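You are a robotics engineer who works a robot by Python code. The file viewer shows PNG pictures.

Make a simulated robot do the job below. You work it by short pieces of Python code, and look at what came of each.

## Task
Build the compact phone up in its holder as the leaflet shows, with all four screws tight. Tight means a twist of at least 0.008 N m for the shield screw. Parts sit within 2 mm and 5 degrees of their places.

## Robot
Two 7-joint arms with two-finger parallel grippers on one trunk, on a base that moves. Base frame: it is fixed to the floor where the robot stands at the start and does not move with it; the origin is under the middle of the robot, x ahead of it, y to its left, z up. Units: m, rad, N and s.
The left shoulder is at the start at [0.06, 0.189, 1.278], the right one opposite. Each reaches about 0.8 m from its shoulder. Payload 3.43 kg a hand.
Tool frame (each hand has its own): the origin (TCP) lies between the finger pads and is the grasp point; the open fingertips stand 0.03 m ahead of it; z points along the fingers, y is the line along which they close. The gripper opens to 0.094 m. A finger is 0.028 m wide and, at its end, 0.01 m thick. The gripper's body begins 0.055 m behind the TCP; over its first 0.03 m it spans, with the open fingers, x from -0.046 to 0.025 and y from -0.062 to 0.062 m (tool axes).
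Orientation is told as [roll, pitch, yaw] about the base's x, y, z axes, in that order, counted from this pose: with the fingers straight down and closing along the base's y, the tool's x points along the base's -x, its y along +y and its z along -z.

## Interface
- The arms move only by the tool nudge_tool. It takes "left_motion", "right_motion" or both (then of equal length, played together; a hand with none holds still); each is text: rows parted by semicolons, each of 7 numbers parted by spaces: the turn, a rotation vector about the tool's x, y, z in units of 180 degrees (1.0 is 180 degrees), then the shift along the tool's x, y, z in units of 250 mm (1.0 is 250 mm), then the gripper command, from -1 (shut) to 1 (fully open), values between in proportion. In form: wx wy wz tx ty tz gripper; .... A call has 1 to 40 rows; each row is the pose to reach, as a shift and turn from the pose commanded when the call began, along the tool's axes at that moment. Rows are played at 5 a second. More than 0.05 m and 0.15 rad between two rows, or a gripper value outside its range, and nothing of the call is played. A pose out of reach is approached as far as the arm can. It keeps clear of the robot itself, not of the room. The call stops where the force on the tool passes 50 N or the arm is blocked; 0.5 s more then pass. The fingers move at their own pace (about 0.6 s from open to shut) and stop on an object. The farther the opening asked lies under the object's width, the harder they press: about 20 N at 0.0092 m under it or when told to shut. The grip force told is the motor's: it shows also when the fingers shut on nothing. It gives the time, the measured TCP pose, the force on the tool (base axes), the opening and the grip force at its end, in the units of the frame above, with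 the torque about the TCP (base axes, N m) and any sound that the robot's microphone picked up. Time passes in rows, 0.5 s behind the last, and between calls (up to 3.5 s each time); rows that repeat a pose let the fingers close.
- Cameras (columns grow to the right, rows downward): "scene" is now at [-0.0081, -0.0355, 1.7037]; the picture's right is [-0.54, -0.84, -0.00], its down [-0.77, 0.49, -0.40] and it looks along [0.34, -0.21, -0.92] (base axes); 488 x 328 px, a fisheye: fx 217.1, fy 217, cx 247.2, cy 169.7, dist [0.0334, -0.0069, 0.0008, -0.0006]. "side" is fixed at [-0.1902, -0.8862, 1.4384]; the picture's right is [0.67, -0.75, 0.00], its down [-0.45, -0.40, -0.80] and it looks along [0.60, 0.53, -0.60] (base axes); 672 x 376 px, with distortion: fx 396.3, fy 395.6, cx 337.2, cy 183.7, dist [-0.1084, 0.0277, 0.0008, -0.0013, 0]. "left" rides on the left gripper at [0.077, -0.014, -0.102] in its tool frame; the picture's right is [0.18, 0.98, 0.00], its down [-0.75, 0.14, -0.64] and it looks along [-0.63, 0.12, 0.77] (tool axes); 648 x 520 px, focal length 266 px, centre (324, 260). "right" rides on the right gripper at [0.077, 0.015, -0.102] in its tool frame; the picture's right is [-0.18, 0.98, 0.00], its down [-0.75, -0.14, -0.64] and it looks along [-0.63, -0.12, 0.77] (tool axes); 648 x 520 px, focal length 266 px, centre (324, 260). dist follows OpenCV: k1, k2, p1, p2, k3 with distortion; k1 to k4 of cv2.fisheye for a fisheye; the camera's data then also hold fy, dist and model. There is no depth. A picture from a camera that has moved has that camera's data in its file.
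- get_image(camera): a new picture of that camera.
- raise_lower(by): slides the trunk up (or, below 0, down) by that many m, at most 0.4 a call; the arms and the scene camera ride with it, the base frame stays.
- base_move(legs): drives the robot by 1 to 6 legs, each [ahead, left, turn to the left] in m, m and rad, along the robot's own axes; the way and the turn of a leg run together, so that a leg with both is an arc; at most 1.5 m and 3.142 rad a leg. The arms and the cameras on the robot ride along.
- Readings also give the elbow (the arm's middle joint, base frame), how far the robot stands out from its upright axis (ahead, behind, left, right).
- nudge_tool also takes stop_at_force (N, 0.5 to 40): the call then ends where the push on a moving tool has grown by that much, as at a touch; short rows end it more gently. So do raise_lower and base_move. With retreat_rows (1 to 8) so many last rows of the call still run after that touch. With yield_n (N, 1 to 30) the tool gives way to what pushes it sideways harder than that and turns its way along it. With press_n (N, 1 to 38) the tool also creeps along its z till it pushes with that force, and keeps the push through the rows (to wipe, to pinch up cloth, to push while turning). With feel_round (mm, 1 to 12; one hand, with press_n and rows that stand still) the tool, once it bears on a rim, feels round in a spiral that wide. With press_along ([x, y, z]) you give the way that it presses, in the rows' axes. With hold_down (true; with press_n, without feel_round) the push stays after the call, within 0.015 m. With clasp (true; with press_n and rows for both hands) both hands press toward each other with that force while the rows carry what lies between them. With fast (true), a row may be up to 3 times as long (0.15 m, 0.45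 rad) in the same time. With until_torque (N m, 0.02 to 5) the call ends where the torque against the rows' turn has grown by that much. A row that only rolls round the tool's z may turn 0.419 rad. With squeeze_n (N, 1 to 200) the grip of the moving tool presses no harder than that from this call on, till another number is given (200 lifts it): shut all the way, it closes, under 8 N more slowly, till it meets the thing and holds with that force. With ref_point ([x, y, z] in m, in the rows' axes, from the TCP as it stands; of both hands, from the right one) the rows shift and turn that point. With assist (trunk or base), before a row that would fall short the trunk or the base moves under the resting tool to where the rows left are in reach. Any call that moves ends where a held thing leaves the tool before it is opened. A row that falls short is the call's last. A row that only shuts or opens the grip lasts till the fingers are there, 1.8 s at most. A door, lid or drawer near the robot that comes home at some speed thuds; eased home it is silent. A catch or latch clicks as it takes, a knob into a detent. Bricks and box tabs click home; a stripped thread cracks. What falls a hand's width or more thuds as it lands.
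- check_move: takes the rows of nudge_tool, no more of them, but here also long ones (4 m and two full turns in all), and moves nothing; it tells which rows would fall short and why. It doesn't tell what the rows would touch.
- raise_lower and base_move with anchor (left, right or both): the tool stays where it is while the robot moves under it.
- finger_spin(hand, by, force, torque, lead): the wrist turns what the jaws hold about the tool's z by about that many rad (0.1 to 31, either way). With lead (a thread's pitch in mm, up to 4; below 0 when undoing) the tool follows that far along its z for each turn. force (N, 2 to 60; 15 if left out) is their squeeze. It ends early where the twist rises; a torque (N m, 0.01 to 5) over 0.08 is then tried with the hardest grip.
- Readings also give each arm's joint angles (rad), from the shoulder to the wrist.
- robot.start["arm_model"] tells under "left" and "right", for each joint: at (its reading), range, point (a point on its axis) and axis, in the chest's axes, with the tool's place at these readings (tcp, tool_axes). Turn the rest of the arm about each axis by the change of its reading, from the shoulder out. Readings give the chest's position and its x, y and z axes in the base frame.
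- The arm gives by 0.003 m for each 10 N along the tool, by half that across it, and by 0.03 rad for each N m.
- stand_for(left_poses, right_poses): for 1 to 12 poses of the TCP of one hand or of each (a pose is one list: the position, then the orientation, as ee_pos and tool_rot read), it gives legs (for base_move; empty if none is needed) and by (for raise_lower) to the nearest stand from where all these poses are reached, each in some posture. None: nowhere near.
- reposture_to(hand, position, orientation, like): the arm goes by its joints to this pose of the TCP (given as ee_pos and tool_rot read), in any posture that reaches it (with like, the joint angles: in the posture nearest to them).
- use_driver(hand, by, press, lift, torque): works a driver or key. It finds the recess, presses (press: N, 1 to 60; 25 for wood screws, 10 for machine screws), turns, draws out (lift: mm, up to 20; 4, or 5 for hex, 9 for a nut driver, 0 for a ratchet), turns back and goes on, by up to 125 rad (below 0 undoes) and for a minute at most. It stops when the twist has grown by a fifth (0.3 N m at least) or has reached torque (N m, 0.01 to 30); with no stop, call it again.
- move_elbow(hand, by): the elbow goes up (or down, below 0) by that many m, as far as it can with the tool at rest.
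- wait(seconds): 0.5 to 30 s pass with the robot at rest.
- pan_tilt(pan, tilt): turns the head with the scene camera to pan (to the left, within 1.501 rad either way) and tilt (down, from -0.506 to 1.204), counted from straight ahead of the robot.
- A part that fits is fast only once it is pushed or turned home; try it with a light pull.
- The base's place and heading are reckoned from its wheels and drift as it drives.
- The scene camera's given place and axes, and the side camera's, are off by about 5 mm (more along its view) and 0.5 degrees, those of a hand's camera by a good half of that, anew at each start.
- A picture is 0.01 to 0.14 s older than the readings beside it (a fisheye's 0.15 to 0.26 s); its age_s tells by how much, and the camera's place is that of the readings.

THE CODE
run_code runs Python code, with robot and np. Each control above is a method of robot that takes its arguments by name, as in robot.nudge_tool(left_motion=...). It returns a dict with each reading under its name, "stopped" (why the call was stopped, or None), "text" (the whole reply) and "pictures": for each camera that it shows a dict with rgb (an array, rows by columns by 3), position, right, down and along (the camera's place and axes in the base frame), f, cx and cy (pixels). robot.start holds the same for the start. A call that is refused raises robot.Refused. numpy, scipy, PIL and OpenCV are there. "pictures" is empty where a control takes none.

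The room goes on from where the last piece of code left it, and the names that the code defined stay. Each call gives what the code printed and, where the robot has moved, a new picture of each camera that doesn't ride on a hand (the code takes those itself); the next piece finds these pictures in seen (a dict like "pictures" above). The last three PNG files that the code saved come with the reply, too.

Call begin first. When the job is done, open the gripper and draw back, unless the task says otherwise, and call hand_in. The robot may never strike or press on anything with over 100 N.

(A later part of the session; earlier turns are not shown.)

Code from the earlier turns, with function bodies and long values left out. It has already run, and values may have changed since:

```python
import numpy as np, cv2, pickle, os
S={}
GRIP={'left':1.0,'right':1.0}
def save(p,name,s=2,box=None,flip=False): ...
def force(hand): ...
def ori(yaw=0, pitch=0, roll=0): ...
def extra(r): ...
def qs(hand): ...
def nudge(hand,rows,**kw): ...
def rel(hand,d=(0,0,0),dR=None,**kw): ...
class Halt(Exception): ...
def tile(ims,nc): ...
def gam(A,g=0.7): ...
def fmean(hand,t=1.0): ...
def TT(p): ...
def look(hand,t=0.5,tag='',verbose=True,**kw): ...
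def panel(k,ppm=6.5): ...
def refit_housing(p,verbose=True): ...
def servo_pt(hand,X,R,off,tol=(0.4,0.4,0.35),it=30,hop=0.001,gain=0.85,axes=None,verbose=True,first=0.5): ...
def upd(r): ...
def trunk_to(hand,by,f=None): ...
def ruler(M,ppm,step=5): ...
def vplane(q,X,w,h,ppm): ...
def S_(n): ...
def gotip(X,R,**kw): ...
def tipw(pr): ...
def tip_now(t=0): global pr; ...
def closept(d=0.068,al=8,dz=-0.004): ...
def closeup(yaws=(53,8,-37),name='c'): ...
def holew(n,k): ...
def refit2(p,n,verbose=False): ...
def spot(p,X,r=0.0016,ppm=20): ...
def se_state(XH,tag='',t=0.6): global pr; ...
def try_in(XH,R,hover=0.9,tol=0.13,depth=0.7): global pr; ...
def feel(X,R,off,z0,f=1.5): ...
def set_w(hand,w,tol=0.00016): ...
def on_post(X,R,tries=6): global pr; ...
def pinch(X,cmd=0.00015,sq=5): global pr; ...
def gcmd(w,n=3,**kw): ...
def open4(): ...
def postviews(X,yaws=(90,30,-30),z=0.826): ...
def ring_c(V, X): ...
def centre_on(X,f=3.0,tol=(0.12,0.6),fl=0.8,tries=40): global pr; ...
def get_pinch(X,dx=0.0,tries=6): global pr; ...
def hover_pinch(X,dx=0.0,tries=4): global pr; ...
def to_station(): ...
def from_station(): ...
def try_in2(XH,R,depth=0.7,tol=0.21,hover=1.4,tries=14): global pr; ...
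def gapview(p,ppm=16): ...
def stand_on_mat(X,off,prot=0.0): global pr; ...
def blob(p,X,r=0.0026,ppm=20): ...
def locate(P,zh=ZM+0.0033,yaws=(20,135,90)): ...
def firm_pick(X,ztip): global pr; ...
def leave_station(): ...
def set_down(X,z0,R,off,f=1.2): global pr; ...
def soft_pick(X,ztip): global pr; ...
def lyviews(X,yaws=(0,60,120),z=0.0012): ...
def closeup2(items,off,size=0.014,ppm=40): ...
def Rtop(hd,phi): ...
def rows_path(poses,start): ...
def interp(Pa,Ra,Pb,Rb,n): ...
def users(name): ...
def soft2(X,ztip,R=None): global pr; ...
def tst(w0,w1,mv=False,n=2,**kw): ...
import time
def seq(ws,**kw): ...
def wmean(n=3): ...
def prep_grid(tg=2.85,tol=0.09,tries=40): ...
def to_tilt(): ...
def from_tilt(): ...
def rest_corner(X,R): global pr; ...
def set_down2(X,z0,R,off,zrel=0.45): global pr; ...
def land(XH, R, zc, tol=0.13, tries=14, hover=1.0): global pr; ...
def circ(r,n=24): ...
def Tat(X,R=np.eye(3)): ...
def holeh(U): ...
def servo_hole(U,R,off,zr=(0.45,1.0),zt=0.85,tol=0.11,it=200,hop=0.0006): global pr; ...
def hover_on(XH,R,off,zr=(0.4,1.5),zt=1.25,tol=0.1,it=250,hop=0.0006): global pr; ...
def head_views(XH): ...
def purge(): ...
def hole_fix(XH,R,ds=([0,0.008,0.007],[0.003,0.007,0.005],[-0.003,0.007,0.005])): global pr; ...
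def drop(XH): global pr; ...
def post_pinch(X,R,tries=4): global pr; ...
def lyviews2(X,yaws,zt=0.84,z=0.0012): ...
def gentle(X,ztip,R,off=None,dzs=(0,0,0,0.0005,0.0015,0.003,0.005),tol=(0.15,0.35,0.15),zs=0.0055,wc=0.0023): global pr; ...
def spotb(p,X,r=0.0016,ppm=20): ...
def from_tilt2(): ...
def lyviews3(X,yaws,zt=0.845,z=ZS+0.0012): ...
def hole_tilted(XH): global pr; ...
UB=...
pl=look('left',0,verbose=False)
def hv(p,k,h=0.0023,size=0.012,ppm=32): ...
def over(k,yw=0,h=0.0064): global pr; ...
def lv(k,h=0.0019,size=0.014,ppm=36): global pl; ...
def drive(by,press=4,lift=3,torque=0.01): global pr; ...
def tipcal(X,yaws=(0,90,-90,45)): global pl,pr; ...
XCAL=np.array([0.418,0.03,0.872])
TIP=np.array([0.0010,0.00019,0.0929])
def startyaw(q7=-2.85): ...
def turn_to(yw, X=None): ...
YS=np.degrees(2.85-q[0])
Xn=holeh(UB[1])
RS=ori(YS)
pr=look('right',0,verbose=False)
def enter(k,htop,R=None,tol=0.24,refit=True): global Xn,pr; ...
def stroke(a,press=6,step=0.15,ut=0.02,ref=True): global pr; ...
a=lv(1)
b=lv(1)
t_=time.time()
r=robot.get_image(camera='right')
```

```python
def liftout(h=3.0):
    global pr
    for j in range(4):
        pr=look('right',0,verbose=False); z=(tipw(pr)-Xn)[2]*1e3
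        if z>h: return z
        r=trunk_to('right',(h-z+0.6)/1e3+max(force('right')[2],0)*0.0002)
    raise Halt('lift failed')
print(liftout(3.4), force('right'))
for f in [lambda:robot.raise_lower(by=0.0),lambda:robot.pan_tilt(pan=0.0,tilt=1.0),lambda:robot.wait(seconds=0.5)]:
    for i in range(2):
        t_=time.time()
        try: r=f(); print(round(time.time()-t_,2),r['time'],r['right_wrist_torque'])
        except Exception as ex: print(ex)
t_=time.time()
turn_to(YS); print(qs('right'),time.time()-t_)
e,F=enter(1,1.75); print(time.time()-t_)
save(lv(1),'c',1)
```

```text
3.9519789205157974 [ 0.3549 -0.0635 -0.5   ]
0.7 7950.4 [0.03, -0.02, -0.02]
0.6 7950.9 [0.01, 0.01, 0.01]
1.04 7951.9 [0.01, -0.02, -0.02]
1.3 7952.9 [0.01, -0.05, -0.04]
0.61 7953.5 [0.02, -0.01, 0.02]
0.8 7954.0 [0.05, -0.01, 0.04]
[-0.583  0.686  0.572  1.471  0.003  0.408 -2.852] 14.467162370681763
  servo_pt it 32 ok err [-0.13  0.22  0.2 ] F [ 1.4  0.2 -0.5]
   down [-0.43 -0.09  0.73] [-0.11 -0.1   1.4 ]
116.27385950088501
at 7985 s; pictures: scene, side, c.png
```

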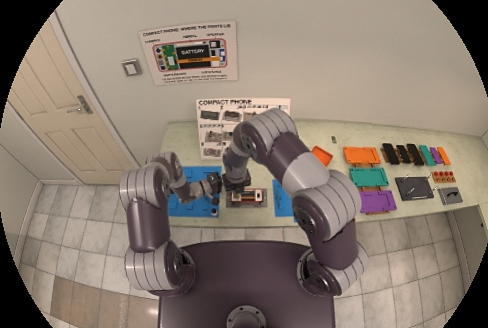

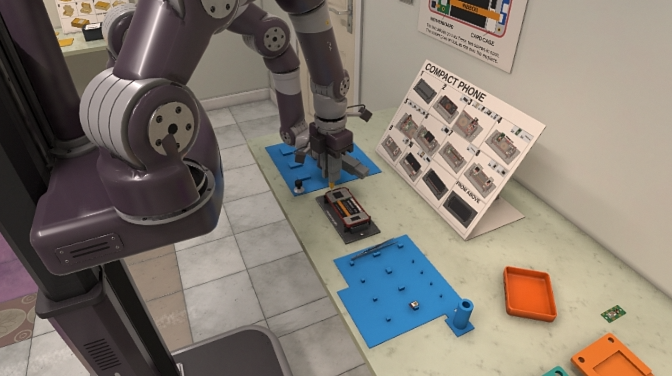

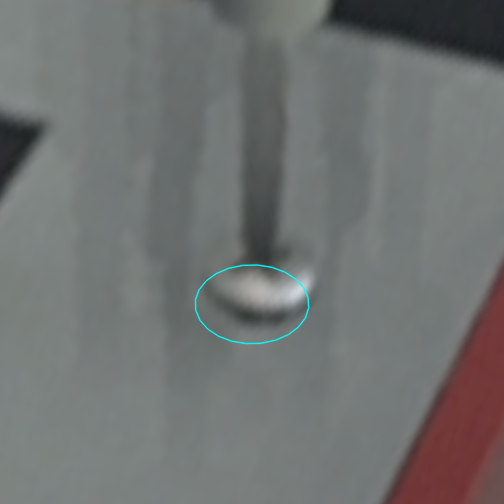

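```python
a=lv(1)
r,dq,e=stroke(2.85); b=lv(1)
r,dq,e=stroke(2.85); c_=lv(1)
save(tile([a,b,c_],3),'c',1)
```

```text
stroke 2.86 tip [0.27 0.26 0.64] F [ 0.1 -1.4  7.2] T [-0.08, 0.09, 0.04] stop None [] 20s
   stroke 2.83 tip [0.67 0.77 0.54] F [-0.2 -0.7  7.9] T [0.01, 0.04, 0.0] stop None [] 24s
at 7993 s; pictures: scene, side, c.png
```

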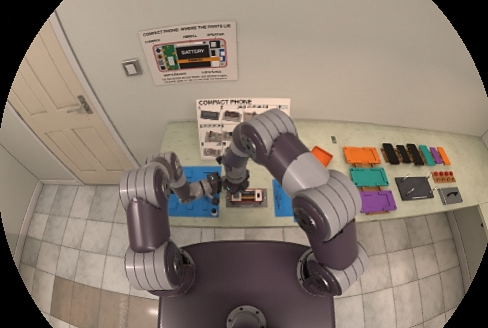

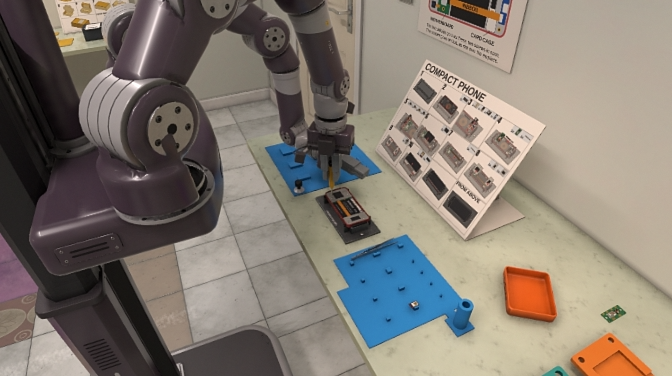

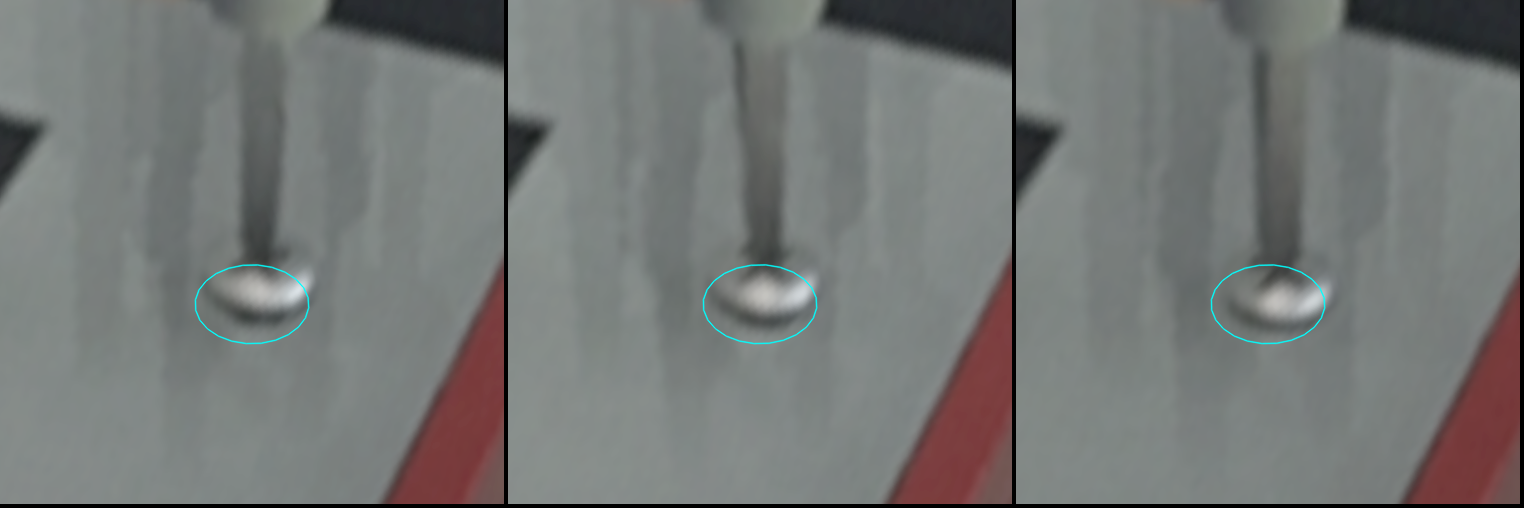

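```python
ANG={0:0.0,1:11.4,2:0.0,3:0.0}
def cycle(k,htop,tol=0.33):
    t_=time.time()
    liftout(htop+1.3); turn_to(YS); e,F=enter(k,htop,tol=tol); print('   entered %.0fs'%(time.time()-t_),'q7',qs('right')[6])
    return e,F
e,F=cycle(1,1.45)
a=lv(1)
if e[2]<0.95 and np.hypot(*e[:2])<0.9:
    r,dq,e=stroke(2.85); ANG[1]+=dq; b=lv(1)
    if not r['stopped']:
        r,dq,e=stroke(2.85); ANG[1]+=dq
    c_=lv(1); save(tile([a,b,c_],3),'c',1)
else: save(a,'c',1)
```

```text
servo_pt it 4 ok err [ 0.1  -0.13 -0.32] F [ 0.9  0.  -1.6]
   down [0.71 0.06 0.62] [ 0.08 -0.05  1.14]
   entered 37s q7 -2.808
   stroke 2.82 tip [0.52 0.09 0.25] F [-0.6 -0.5  4.2] T [-0.03, 0.01, 0.04] stop None [] 17s
   stroke 2.87 tip [0.64 0.44 0.22] F [0.5 0.2 3.7] T [-0.04, 0.0, 0.01] stop None [] 20s
at 8017 s; pictures: scene, side, c.png
```

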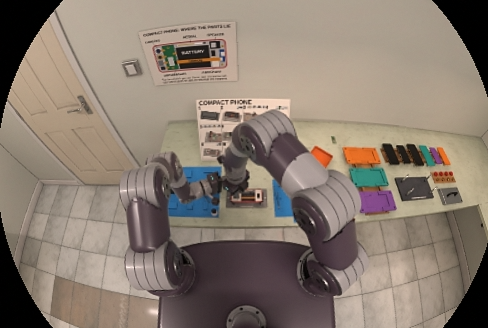

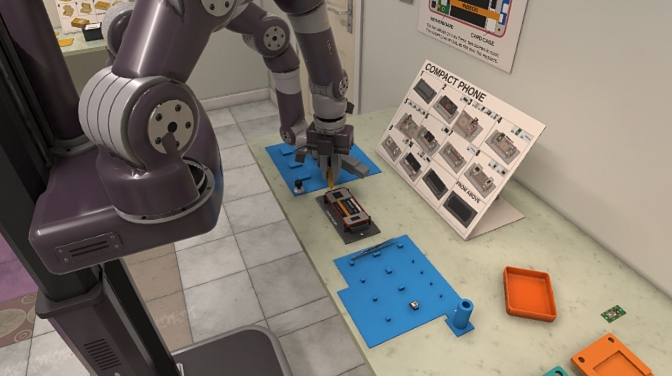

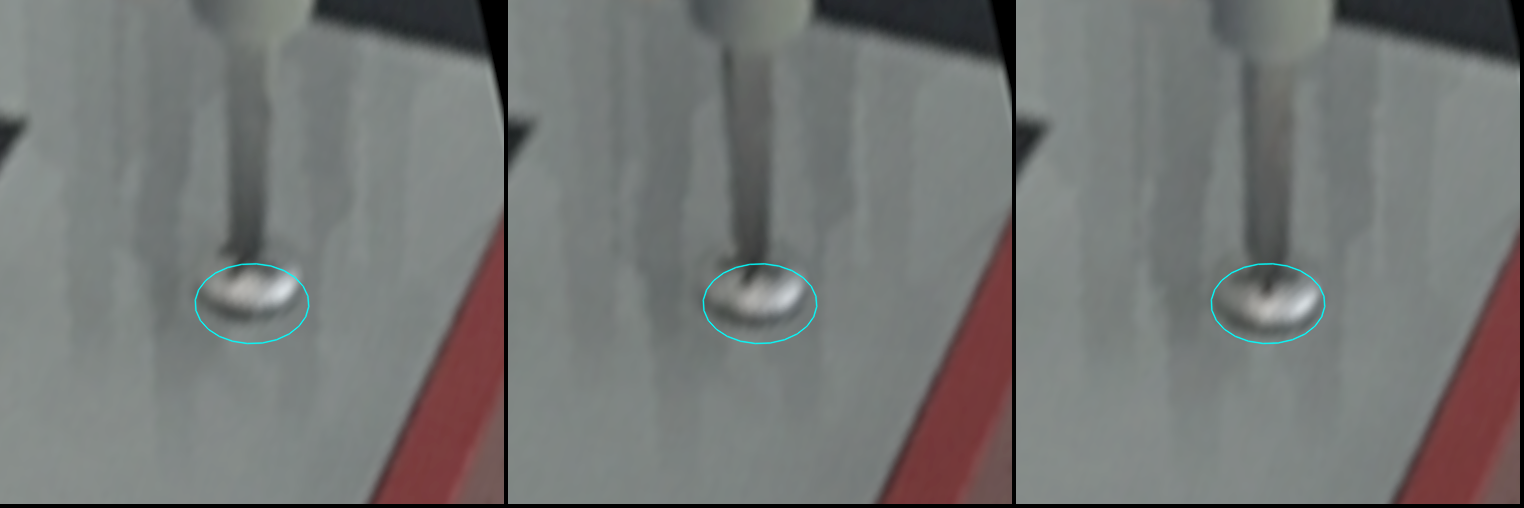

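```python
def tq(n=20):
    v=[];t_=time.time()
    for i in range(n):
        r=robot.wait(seconds=0.5); upd(r); v.append(r['right_wrist_torque'][2])
    v=np.array(v); print('   Tz mean %.4f +- %.4f (sd %.3f)'%(v.mean(),v.std()/np.sqrt(n),v.std()),'F',S['right_mean force'],'%.0fs'%(time.time()-t_)); return v
v0=tq(25); print(v0)
print(liftout(2.6))
v1=tq(40)
```

```text
Tz mean 0.0036 +- 0.0045 (sd 0.023) F [0.01, -0.2, 4.46] 42s
[-0.01  0.03  0.01  0.    0.04  0.01 -0.02  0.    0.02  0.03  0.01  0.    0.03 -0.06 -0.02 -0.03  0.03  0.03 -0.02  0.01  0.01  0.   -0.01 -0.01  0.01]
3.0568984541603506
   Tz mean 0.0008 +- 0.0028 (sd 0.018) F [-0.09, 0.18, -0.42] 27s
at 8051 s; pictures: scene, side
```

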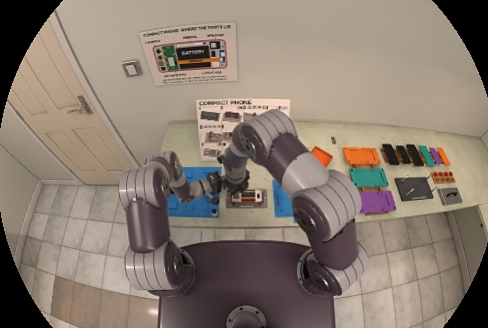

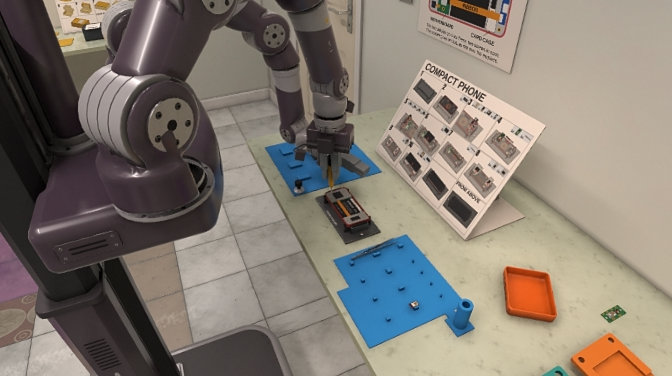

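```python
def turn(a,step,press=5,ut=0.02):
    n=int(np.ceil(abs(a)/step-1e-6)); rows=[np.r_[0,0,a*i/n/np.pi,0,0,0,GRIP['right']] for i in range(1,n+1)]
    q0=qs('right')[6]; r=nudge('right',rows,press_n=press,until_torque=ut,ref_point=[float(v) for v in TIP])
    return r,qs('right')[6]-q0
LOG=[]
def saw(k,fw=0.9,bk=0.25,nr=6,tmax=230):
    global pr
    t_=time.time()
    while time.time()-t_<tmax:
        room=2.88-qs('right')[6]
        if room<0.3: return 'end of wrist'
        r,dq=turn(min(fw,room),0.06); ANG[k]+=dq; v=[S['right_wrist_torque'][2]]; st=r['stopped']; ex=extra(r)
        for i in range(nr-1):
            r2=robot.wait(seconds=0.5); upd(r2); v.append(r2['right_wrist_torque'][2])
        pr=look('right',0,verbose=False); e=(tipw(pr)-Xn)*1e3
        LOG.append((k,ANG[k],v)); print('  fw %.2f ang %.2f Tz %.4f'%(dq,ANG[k],np.mean(v)),'tip',np.round(e,2),'F',S['right_mean force'],st,ex)
        if st or ex: return 'stop fw'
        if np.hypot(*e[:2])>1.6: return 'off'
        if 2.88-qs('right')[6]<0.1: return 'end of wrist'
        r,dq=turn(-bk,0.07); ANG[k]+=dq
        if r['stopped'] or extra(r): print('  back',dq,r['stopped'],extra(r)); return 'stop bk'
    return 'time'
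e,F=cycle(1,1.1)
a=lv(1)
if e[2]<0.6 and np.hypot(*e[:2])<0.9:
    print(saw(1)); save(tile([a,lv(1)],2),'c',1)
else: save(a,'c',1)
```

```text
servo_pt it 6 ok err [ 0.05 -0.01 -0.13] F [ 0.6  0.2 -0.6]
   down [ 0.16 -0.13  0.78] [0.15 0.04 1.99]
   entered 38s q7 -2.847
at 8066 s; pictures: scene, side, c.png
```

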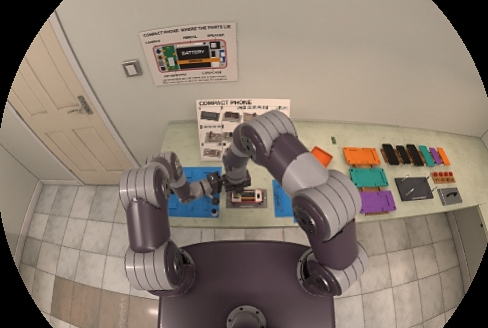

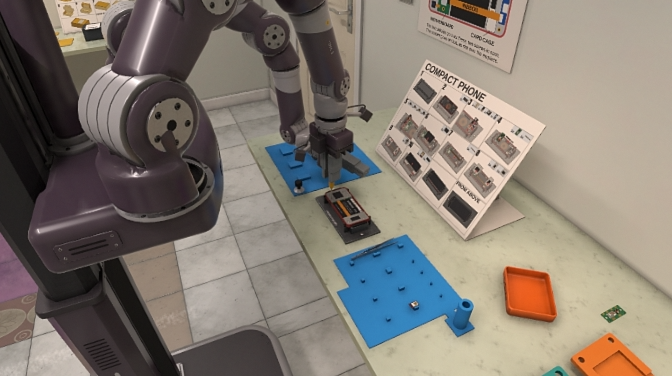

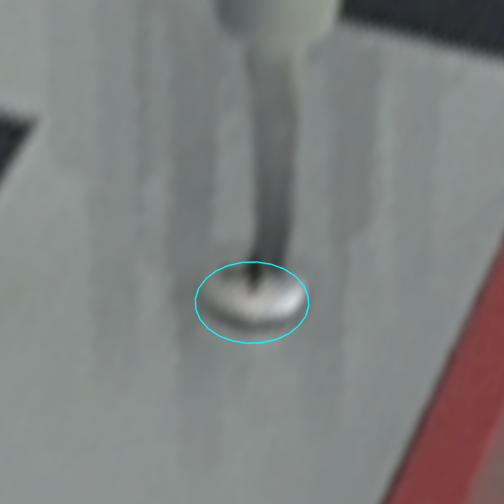

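```python
r,dq=turn(0.8,0.08,press=3); pr=look('right',0,verbose=False); e=(tipw(pr)-Xn)*1e3; print(dq,e,force('right'),r['stopped'],extra(r))
save(tile([a,lv(1)],2),'c',1)
```

```text
0.7879999999999998 [ 0.2576 -0.6857  0.9826] [0.5618 0.463  2.2   ] None []
at 8068 s; pictures: scene, side, c.png
```

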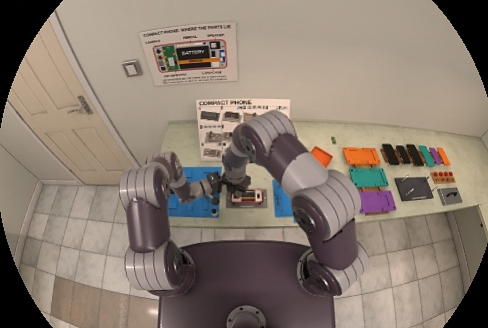

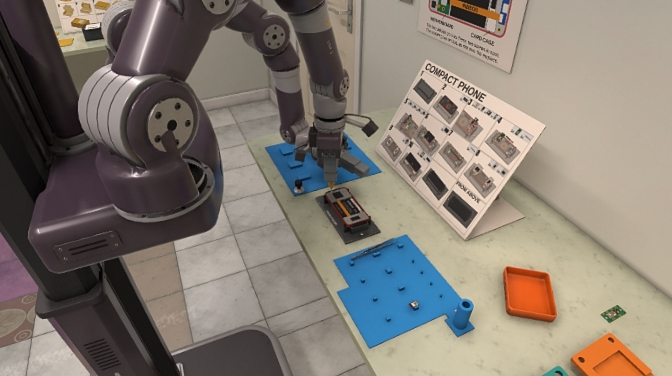

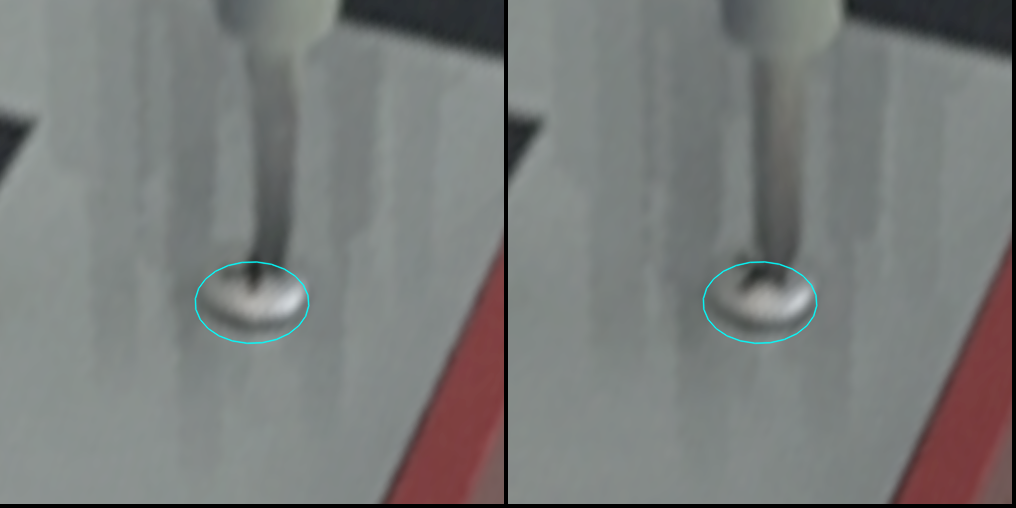

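```python
ANG[1]+=0.79
print(liftout(3.0)); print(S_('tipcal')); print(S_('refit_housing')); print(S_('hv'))
```

```text
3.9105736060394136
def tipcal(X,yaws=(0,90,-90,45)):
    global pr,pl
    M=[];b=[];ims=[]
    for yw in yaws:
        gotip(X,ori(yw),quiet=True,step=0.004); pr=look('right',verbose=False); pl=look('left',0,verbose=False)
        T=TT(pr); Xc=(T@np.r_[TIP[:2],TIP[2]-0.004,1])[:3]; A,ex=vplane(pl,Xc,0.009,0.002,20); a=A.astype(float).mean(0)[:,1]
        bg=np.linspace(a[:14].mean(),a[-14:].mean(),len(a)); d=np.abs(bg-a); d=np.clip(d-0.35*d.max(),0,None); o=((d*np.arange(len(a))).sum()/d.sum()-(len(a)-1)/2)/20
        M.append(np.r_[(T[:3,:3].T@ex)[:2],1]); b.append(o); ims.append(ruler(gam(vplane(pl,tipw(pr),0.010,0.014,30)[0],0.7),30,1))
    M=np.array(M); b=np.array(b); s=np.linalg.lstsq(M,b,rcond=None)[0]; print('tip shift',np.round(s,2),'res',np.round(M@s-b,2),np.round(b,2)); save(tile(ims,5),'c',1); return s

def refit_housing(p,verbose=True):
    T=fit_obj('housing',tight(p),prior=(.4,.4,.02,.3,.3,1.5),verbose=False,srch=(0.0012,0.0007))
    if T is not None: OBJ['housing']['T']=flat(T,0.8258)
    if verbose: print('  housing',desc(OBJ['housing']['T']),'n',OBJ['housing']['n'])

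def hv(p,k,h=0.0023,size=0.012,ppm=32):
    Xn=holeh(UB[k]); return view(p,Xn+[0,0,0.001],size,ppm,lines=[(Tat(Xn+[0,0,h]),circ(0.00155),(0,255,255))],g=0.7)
at 8070 s; pictures: scene, side
```

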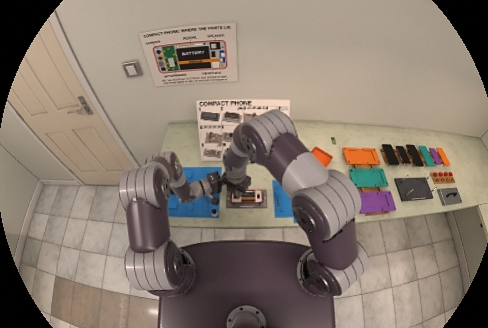

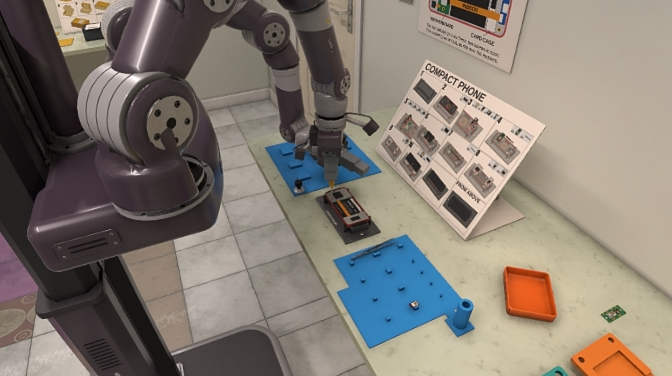

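```python
rel('right',[0,0,0.012],quiet=True); print(tip_now())
s=tipcal(np.array(XCAL),yaws=(90,-90+1e-3+60,-90,0,45,135,180))
```

```text
[396.035   33.8059 847.3171]
tip shift [-0.55  0.02 -0.12] res [ 0.11  0.16  0.15 -0.23 -0.1   0.25 -0.34] [-0.5  -0.56 -0.01 -0.37 -0.55 -0.23  0.7 ]
at 8094 s; pictures: scene, side, c.png
```

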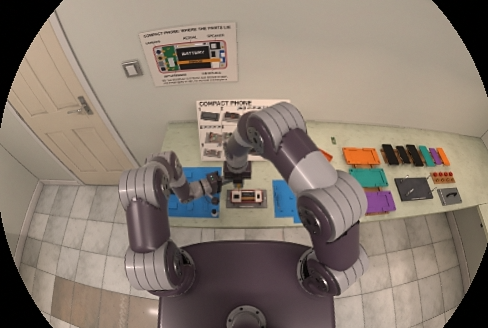

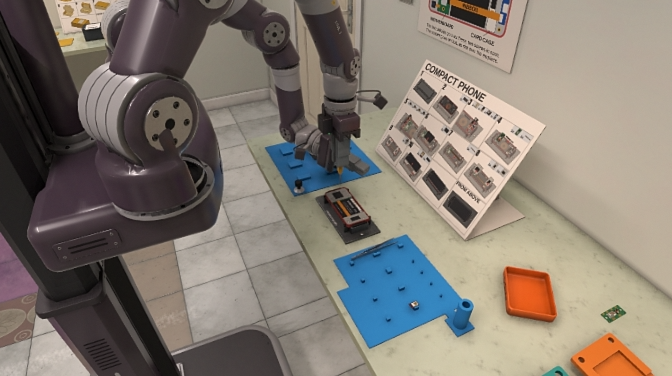

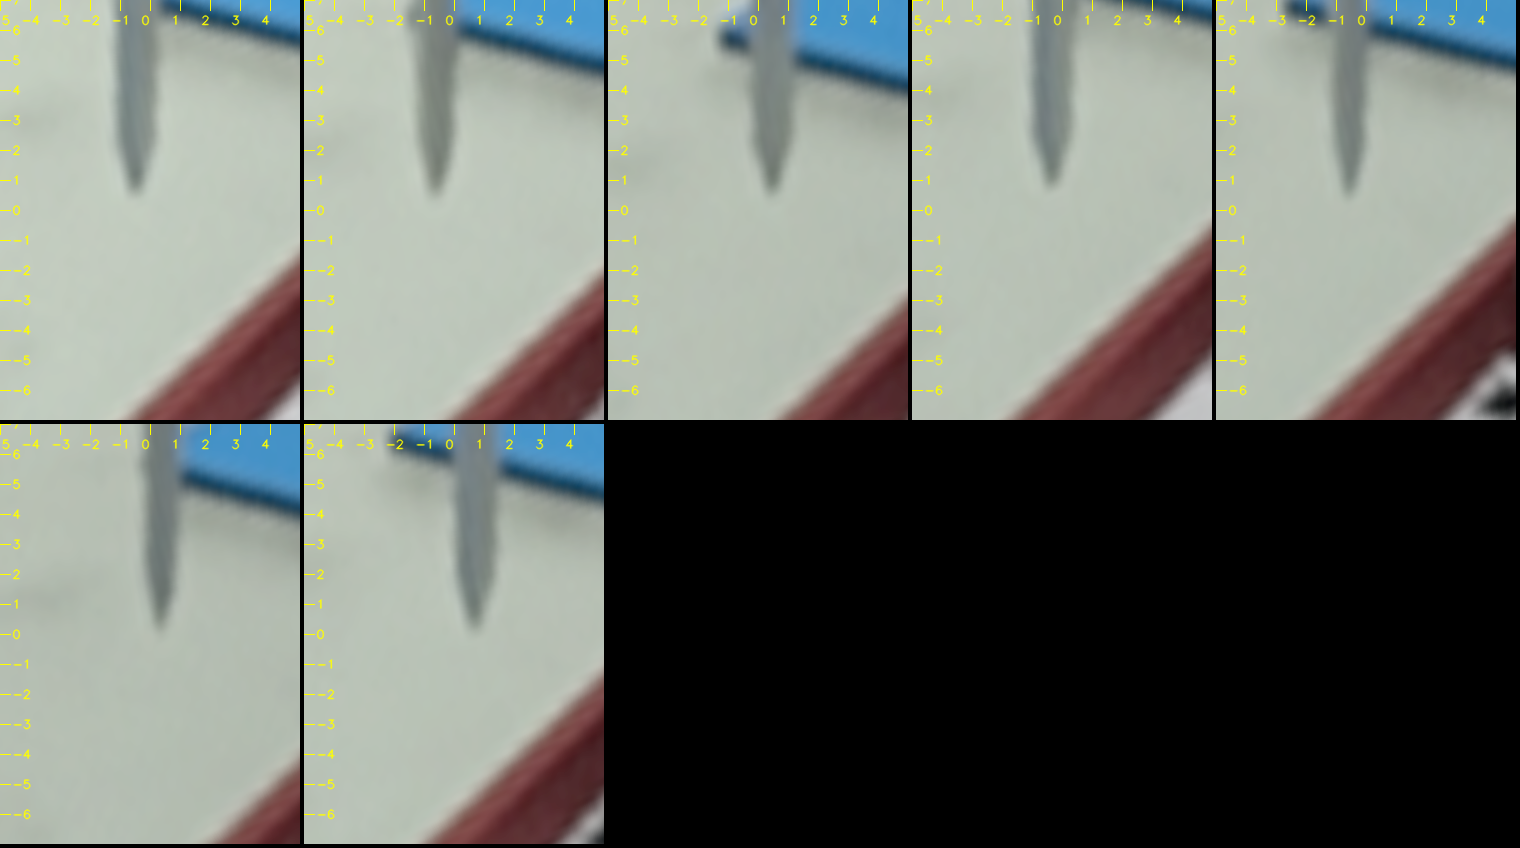

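```python
d_=(np.array(XCAL)-pl['position'])[:2] if 'position' in pl else None
print(pl.keys())
A,ex=vplane(pl,np.array(XCAL),0.009,0.002,20); print(ex)
yw=np.array([90,-30,-90,0,45,135,180]); b=np.array([-0.47,-0.58,0.48,-0.35,-0.57,0.33,0.72])
M=np.array([np.r_[(ori(y).T@ex)[:2],1] for y in yw]); s=np.linalg.lstsq(M,b,rcond=None)[0]; print(s,np.round(M@s-b,2))
TIP0=TIP.copy(); TIP=TIP+np.r_[s[:2],0]/1e3; print(TIP)
pr=look('right',0,verbose=False)
T=TT(pr); 
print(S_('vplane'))
im=ruler(gam(vplane(pr,tipw(pr)+[0,0,0.008],0.02,0.04,20)[0],0.7),20,1)
save(im,'c',1)
```

```text
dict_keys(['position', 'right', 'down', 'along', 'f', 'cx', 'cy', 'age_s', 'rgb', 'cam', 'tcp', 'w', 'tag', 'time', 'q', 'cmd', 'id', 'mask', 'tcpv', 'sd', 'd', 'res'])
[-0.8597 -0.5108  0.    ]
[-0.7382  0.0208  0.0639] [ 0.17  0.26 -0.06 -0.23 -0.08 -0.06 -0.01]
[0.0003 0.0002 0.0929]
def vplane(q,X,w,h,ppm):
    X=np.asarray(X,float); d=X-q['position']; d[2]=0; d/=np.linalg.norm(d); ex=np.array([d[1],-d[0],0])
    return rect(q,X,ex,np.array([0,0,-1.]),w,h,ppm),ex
at 8094 s; pictures: c.png
```

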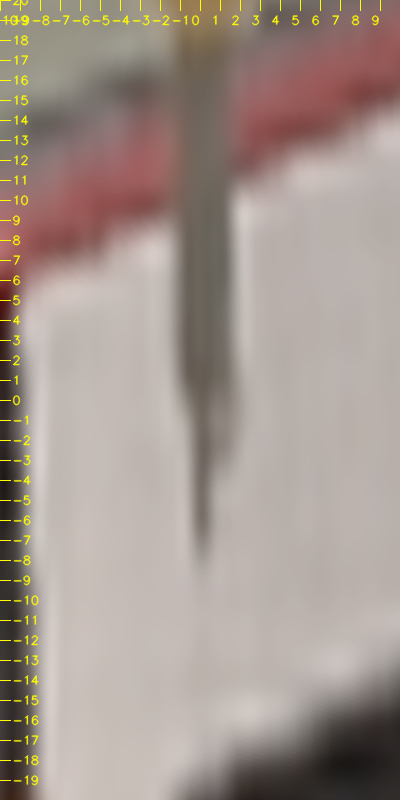

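```python
def tipx(gain=0.8):
    global pr,pl,TIP
    pl=look('left',0,verbose=False); T=TT(pr); Xc=(T@np.r_[TIP[:2],TIP[2]-0.0035,1])[:3]
    A,ex=vplane(pl,Xc,0.005,0.003,20); a=A.astype(float).mean(0)[:,1]
    bg=np.linspace(a[:12].mean(),a[-12:].mean(),len(a)); d=bg-a; con=d.max(); d=np.clip(d-0.35*d.max(),0,None); o=((d*np.arange(len(a))).sum()/d.sum()-(len(a)-1)/2)/20
    c=(T[:3,:3].T@ex)[0]
    if abs(c)>0.6 and abs(o)<1.3 and con>10: TIP=TIP+np.r_[gain*o/c/1e3,0,0]
    print('   tipx o %.2f c %.2f con %.0f'%(o,c,con),np.round(TIP*1e3,2)); return o
def enter(k,htop,R=None,tol=0.3,refit=True,cal=True):
    global pr,Xn
    R=RS if R is None else R
    pr=look('right',0,verbose=False)
    if refit: refit_housing(pr,False)
    if cal: tipx()
    Xn=holeh(UB[k]); X=Xn+[0,0,(htop+1.3)/1e3]
    if np.hypot(*(tipw(pr)-X)[:2])>0.002: gotip(X+[0,0,0.001],R,quiet=True,step=0.003)
    pr=servo_pt('right',X,R,TIP,tol=(tol,tol,0.7),it=40,hop=0.0007,first=0,gain=0.7)
    for j in range(5):
        z=(tipw(pr)-Xn)[2]*1e3; trunk_to('right',-min(max(z-(htop-0.8)+0.35,0.45),2.8)/1e3); F=fmean('right',0.6); pr=look('right',0,verbose=False); e=(tipw(pr)-Xn)*1e3
        print('   down',np.round(e,2),np.round(F,2))
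        if F[2]>0.8 or e[2]<htop-1.5: break
    return e,F
gotip(holeh(UB[1])+[0,0,0.012],RS,quiet=True,step=0.005); gotip(holeh(UB[1])+[0,0,0.004],RS,quiet=True,step=0.003); print(qs('right'))
pr=look('right',verbose=False); tipx()
e,F=enter(1,1.0); a=lv(1); save(a,'c',1)
```

```text
[-0.583  0.7    0.607  1.424  0.017  0.408 -2.862]
   tipx o 0.03 c -1.00 con 24 [ 0.24  0.21 92.9 ]
   tipx o 0.09 c -1.00 con 21 [ 0.16  0.21 92.9 ]
  servo_pt it 6 ok err [-0.06 -0.01 -0.4 ] F [ 0.5 -0.1  0. ]
   down [0.01 0.05 0.5 ] [ 0.05 -0.35  0.95]
at 8102 s; pictures: scene, side, c.png
```

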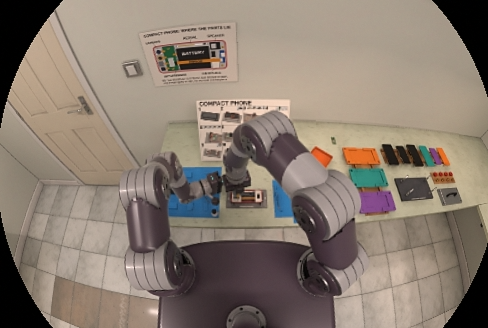

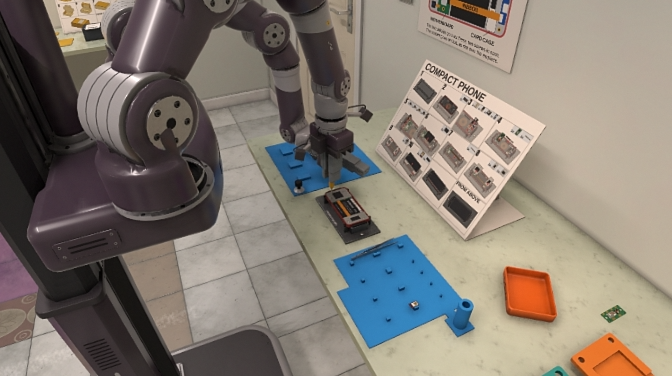

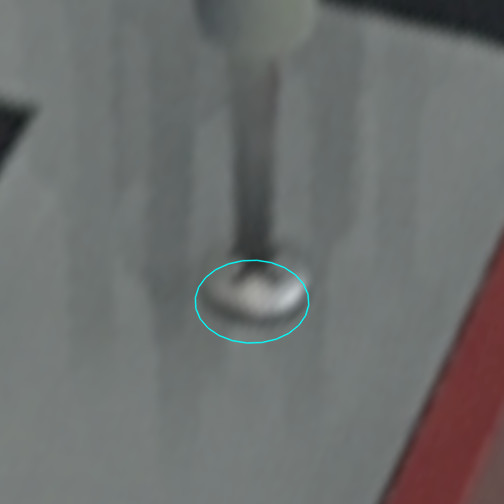

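```python
print(saw(1)); save(tile([a,lv(1)],2),'c',1)
```

```text
fw 0.91 ang 18.79 Tz 0.0050 tip [ 0.29  0.01 -0.1 ] F [0.01, -0.07, 4.58] None []
  fw 0.90 ang 19.43 Tz 0.0017 tip [ 0.28  0.1  -0.17] F [-0.13, 0.26, 5.01] None []
  fw 0.91 ang 20.09 Tz -0.0067 tip [ 0.22 -0.08  0.08] F [-0.05, 0.29, 2.82] None []
  fw 0.89 ang 20.72 Tz 0.0083 tip [ 0.22 -0.06 -0.22] F [0.32, -0.1, 5.52] None []
  fw 0.91 ang 21.38 Tz 0.0000 tip [ 0.17 -0.05 -0.18] F [0.27, 0.24, 3.51] None []
  fw 0.90 ang 22.03 Tz -0.0017 tip [-0.24  0.29 -0.29] F [0.58, 0.22, 5.52] None []
  fw 0.90 ang 22.68 Tz -0.0033 tip [-0.09  0.27 -0.18] F [0.72, -0.06, 2.98] None []
  fw 0.89 ang 23.34 Tz -0.0017 tip [ 0.12  0.42 -0.31] F [0.19, -0.53, 6.1] None []
time
at 8159 s; pictures: scene, side, c.png
```

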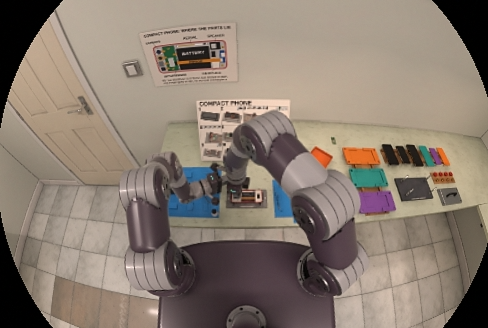

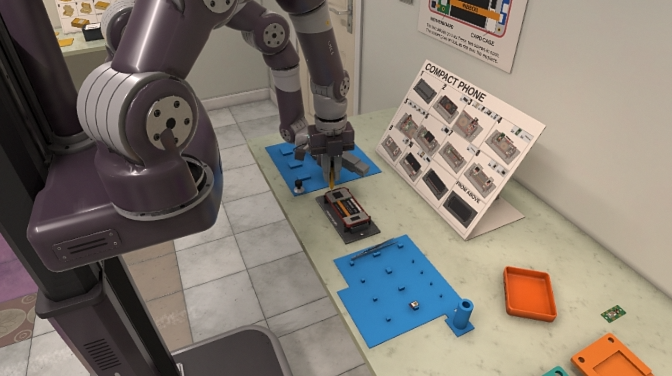

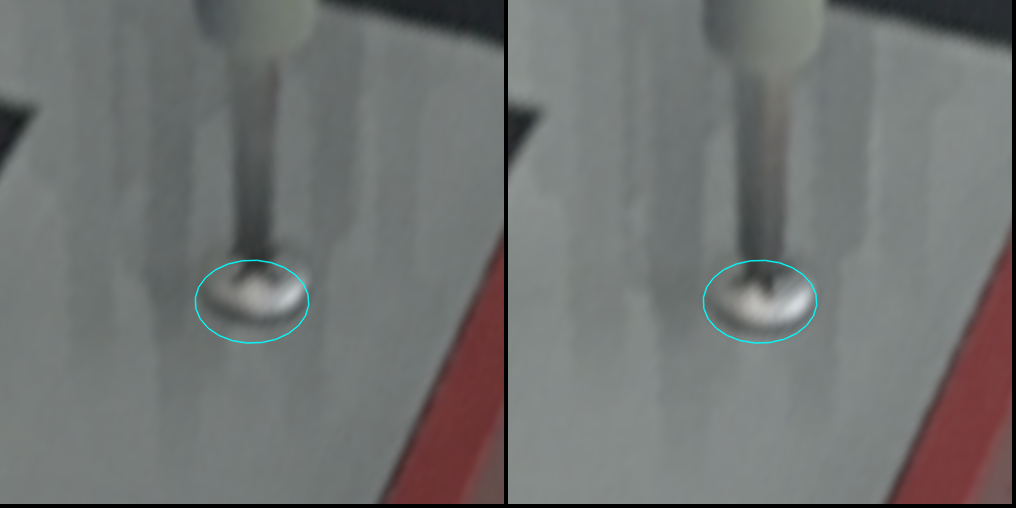

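```python
purge()
e,F=cycle(1,0.7,tol=0.3)
a=lv(1)
if np.hypot(*e[:2])<0.7:
    print(saw(1,nr=3,tmax=200)); save(tile([a,lv(1)],2),'c',1)
else: save(a,'c',1)
```

```text
tipx o 0.32 c -1.00 con 29 [-0.1   0.21 92.9 ]
  servo_pt it 3 ok err [-0.11 -0.27 -0.03] F [-0.3 -0.1 -1.1]
   down [-0.13 -0.57  0.3 ] [-0.31  0.05  0.67]
   down [-0.13 -0.61  0.3 ] [-0.2   0.31  2.3 ]
   entered 48s q7 -2.843
  fw 0.88 ang 23.97 Tz -0.0200 tip [ 0.02 -0.6   0.22] F [-0.02, -0.14, 3.1] None []
  fw 0.88 ang 24.62 Tz 0.0067 tip [-0.13 -0.84  0.24] F [0.27, 0.27, 3.37] None []
  fw 0.90 ang 25.27 Tz 0.0200 tip [-0.2  -0.99 -0.29] F [0.38, 0.25, 5.21] None []
  fw 0.90 ang 25.92 Tz 0.0133 tip [-0.59 -0.74 -0.35] F [0.08, -0.06, 5.34] None []
  >> stopped in row 15 (right hand): the torque grew by the amount asked; the commanded pose is now the measured one
  fw 0.91 ang 26.58 Tz -0.0033 tip [-0.54 -0.27 -0.23] F [-0.16, -0.29, -0.1] stopped in row 15 (right hand): the torque grew by the amount asked; the commanded pose is now the measured one ['stopped in row 15 (right hand): the torque grew by the amount asked; the commanded pose is now the measured one']
stop fw
at 8208 s; pictures: scene, side, c.png
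```

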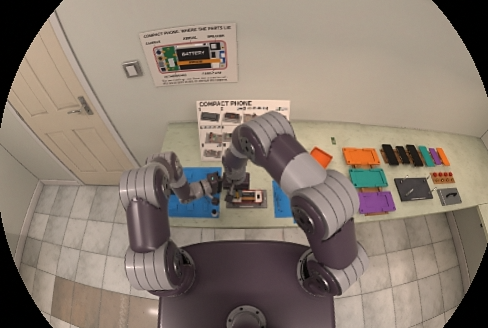

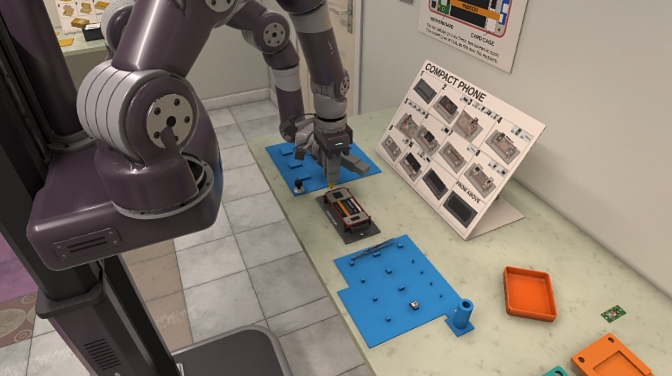

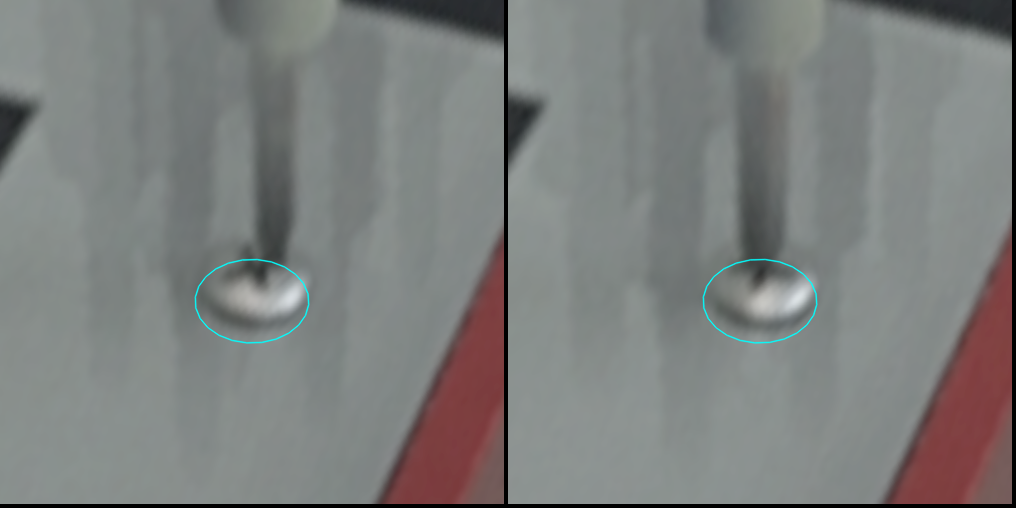

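```python
qstop=qs('right')[6]; print(qstop)
r,dq=turn(-0.15,0.02); print(dq,r['stopped'],force('right'))
r,dq=turn(qstop-qs('right')[6],0.02); print(dq,r['stopped'],force('right'))
v=tq(60); print(v[:20].mean(),v[20:40].mean(),v[40:].mean(), qs('right')[6])
```

```text
0.646
-0.15200000000000002 None [-0.8579  0.717   5.7   ]
0.136 None [-0.8697  0.4937  3.    ]
   Tz mean 0.0038 +- 0.0027 (sd 0.021) F [-0.59, -0.18, 4.55] 106s
0.008499999999999999 0.008 -0.004999999999999999 0.632
at 8245 s; pictures: scene, side
```

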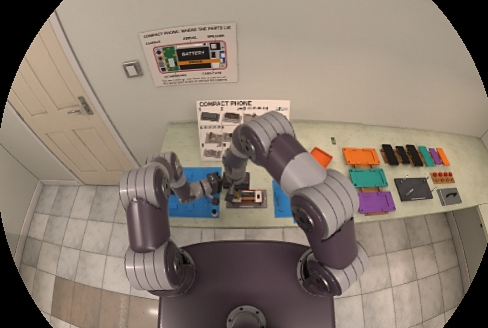

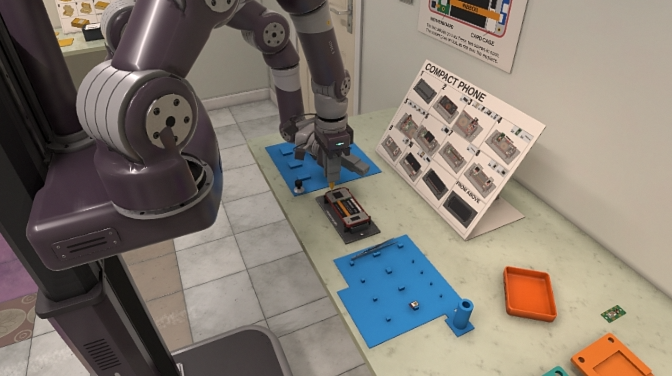

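```python
r,dq=turn(-0.25,0.04); print(dq,r['stopped'],force('right'))
r,dq=turn(qstop+0.15-qs('right')[6],0.02); print(dq,r['stopped'],force('right'),qs('right')[6]); print(extra(r))
v=tq(20)
```

```text
-0.236 None [ 0.8579 -0.717   3.9   ]
0.377 None [ 0.0164 -0.5383  3.9   ] 0.773
[]
   Tz mean -0.0010 +- 0.0040 (sd 0.018) F [-0.13, -0.02, 4.26] 39s
at 8264 s; pictures: scene, side
```

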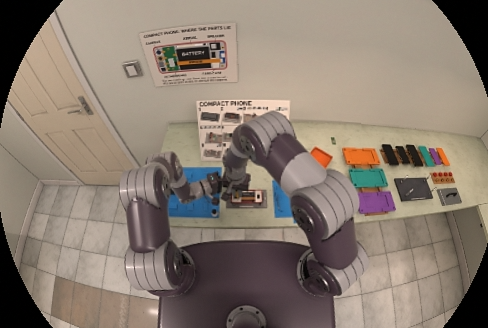

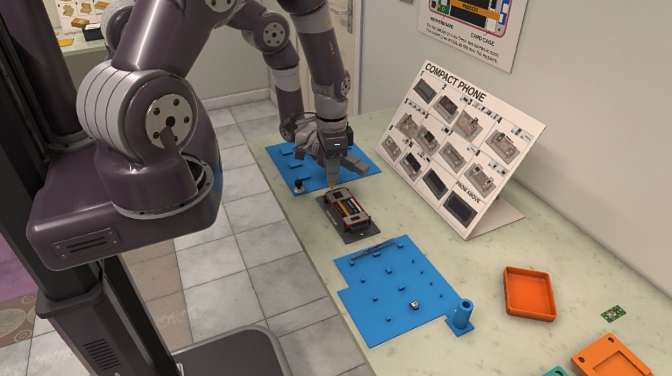

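```python
ANG[1]+=0.127
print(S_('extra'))
pr=look('right',0,verbose=False); print((tipw(pr)-Xn)*1e3); a=lv(1)
r,dq=turn(0.36,0.06,press=6); ANG[1]+=dq; print(dq,r['stopped'],force('right'),S['right_wrist_torque'],extra(r))
pr=look('right',0,verbose=False); print((tipw(pr)-Xn)*1e3); b=lv(1); save(tile([a,b],2),'c',1)
```

```text
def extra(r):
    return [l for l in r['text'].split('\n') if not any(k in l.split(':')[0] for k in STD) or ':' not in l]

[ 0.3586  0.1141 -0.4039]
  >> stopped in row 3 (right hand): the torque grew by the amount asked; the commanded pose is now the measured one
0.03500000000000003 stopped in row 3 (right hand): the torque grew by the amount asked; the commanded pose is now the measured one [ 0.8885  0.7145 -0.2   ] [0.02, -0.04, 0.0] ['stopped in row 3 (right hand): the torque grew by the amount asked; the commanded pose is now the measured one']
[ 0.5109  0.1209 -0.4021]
at 8265 s; pictures: scene, side, c.png
```

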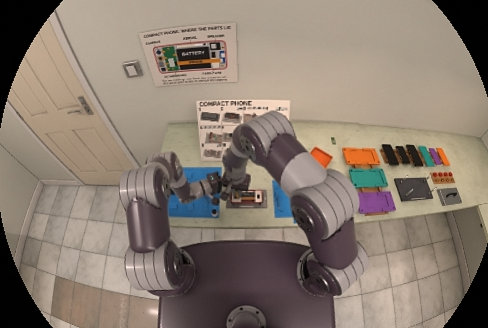

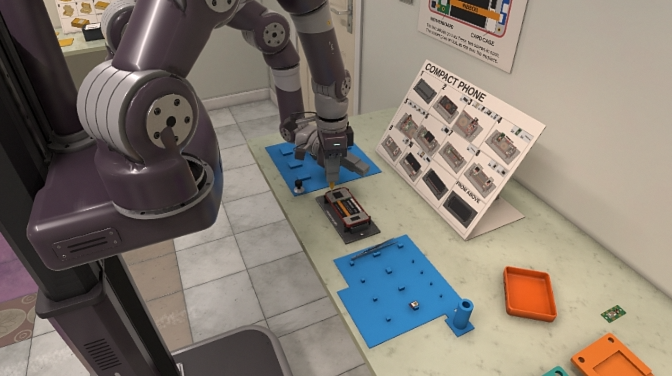

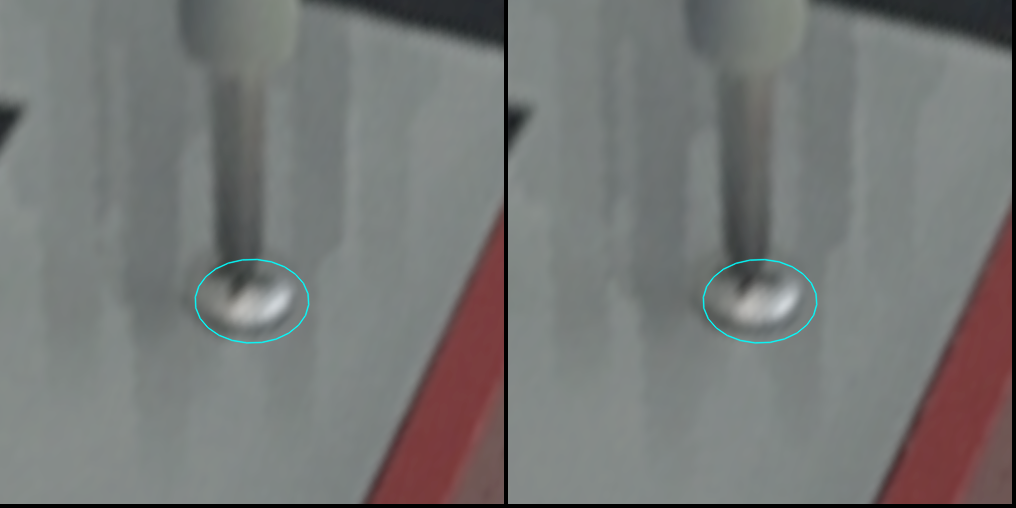

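```python
TIGHT={1:True}
print(liftout(3.0)); rel('right',[0,0,0.008],quiet=True); print(tip_now())
def goto_screw(k,h=0.010):
    global YS,RS,Xn,pr
    turn_to(180); pr=look('right',0,verbose=False); refit_housing(pr,False); Xn=holeh(UB[k])
    gotip(Xn+[0,0,h],ori(180),quiet=True,step=0.006); q=qs('right'); YS=np.degrees(2.85-q[0]); RS=ori(YS)
    gotip(Xn+[0,0,0.0052],RS,quiet=True,step=0.003); print(YS,qs('right')); pr=look('right',verbose=False); print((tipw(pr)-Xn)*1e3)
goto_screw(0)
tipx(); save(tile([lv(0),hv(pr,0),lv(1)],3),'c',1)
```

```text
3.3252205225877685
[397.2217  35.7391 841.852 ]
193.77432631324442 [-0.536  0.819  0.518  1.297  0.     0.51  -2.843]
[-1.647   0.7357  5.9416]
   tipx o -0.79 c -0.88 con 28 [ 0.62  0.21 92.9 ]
at 8276 s; pictures: scene, side, c.png
```

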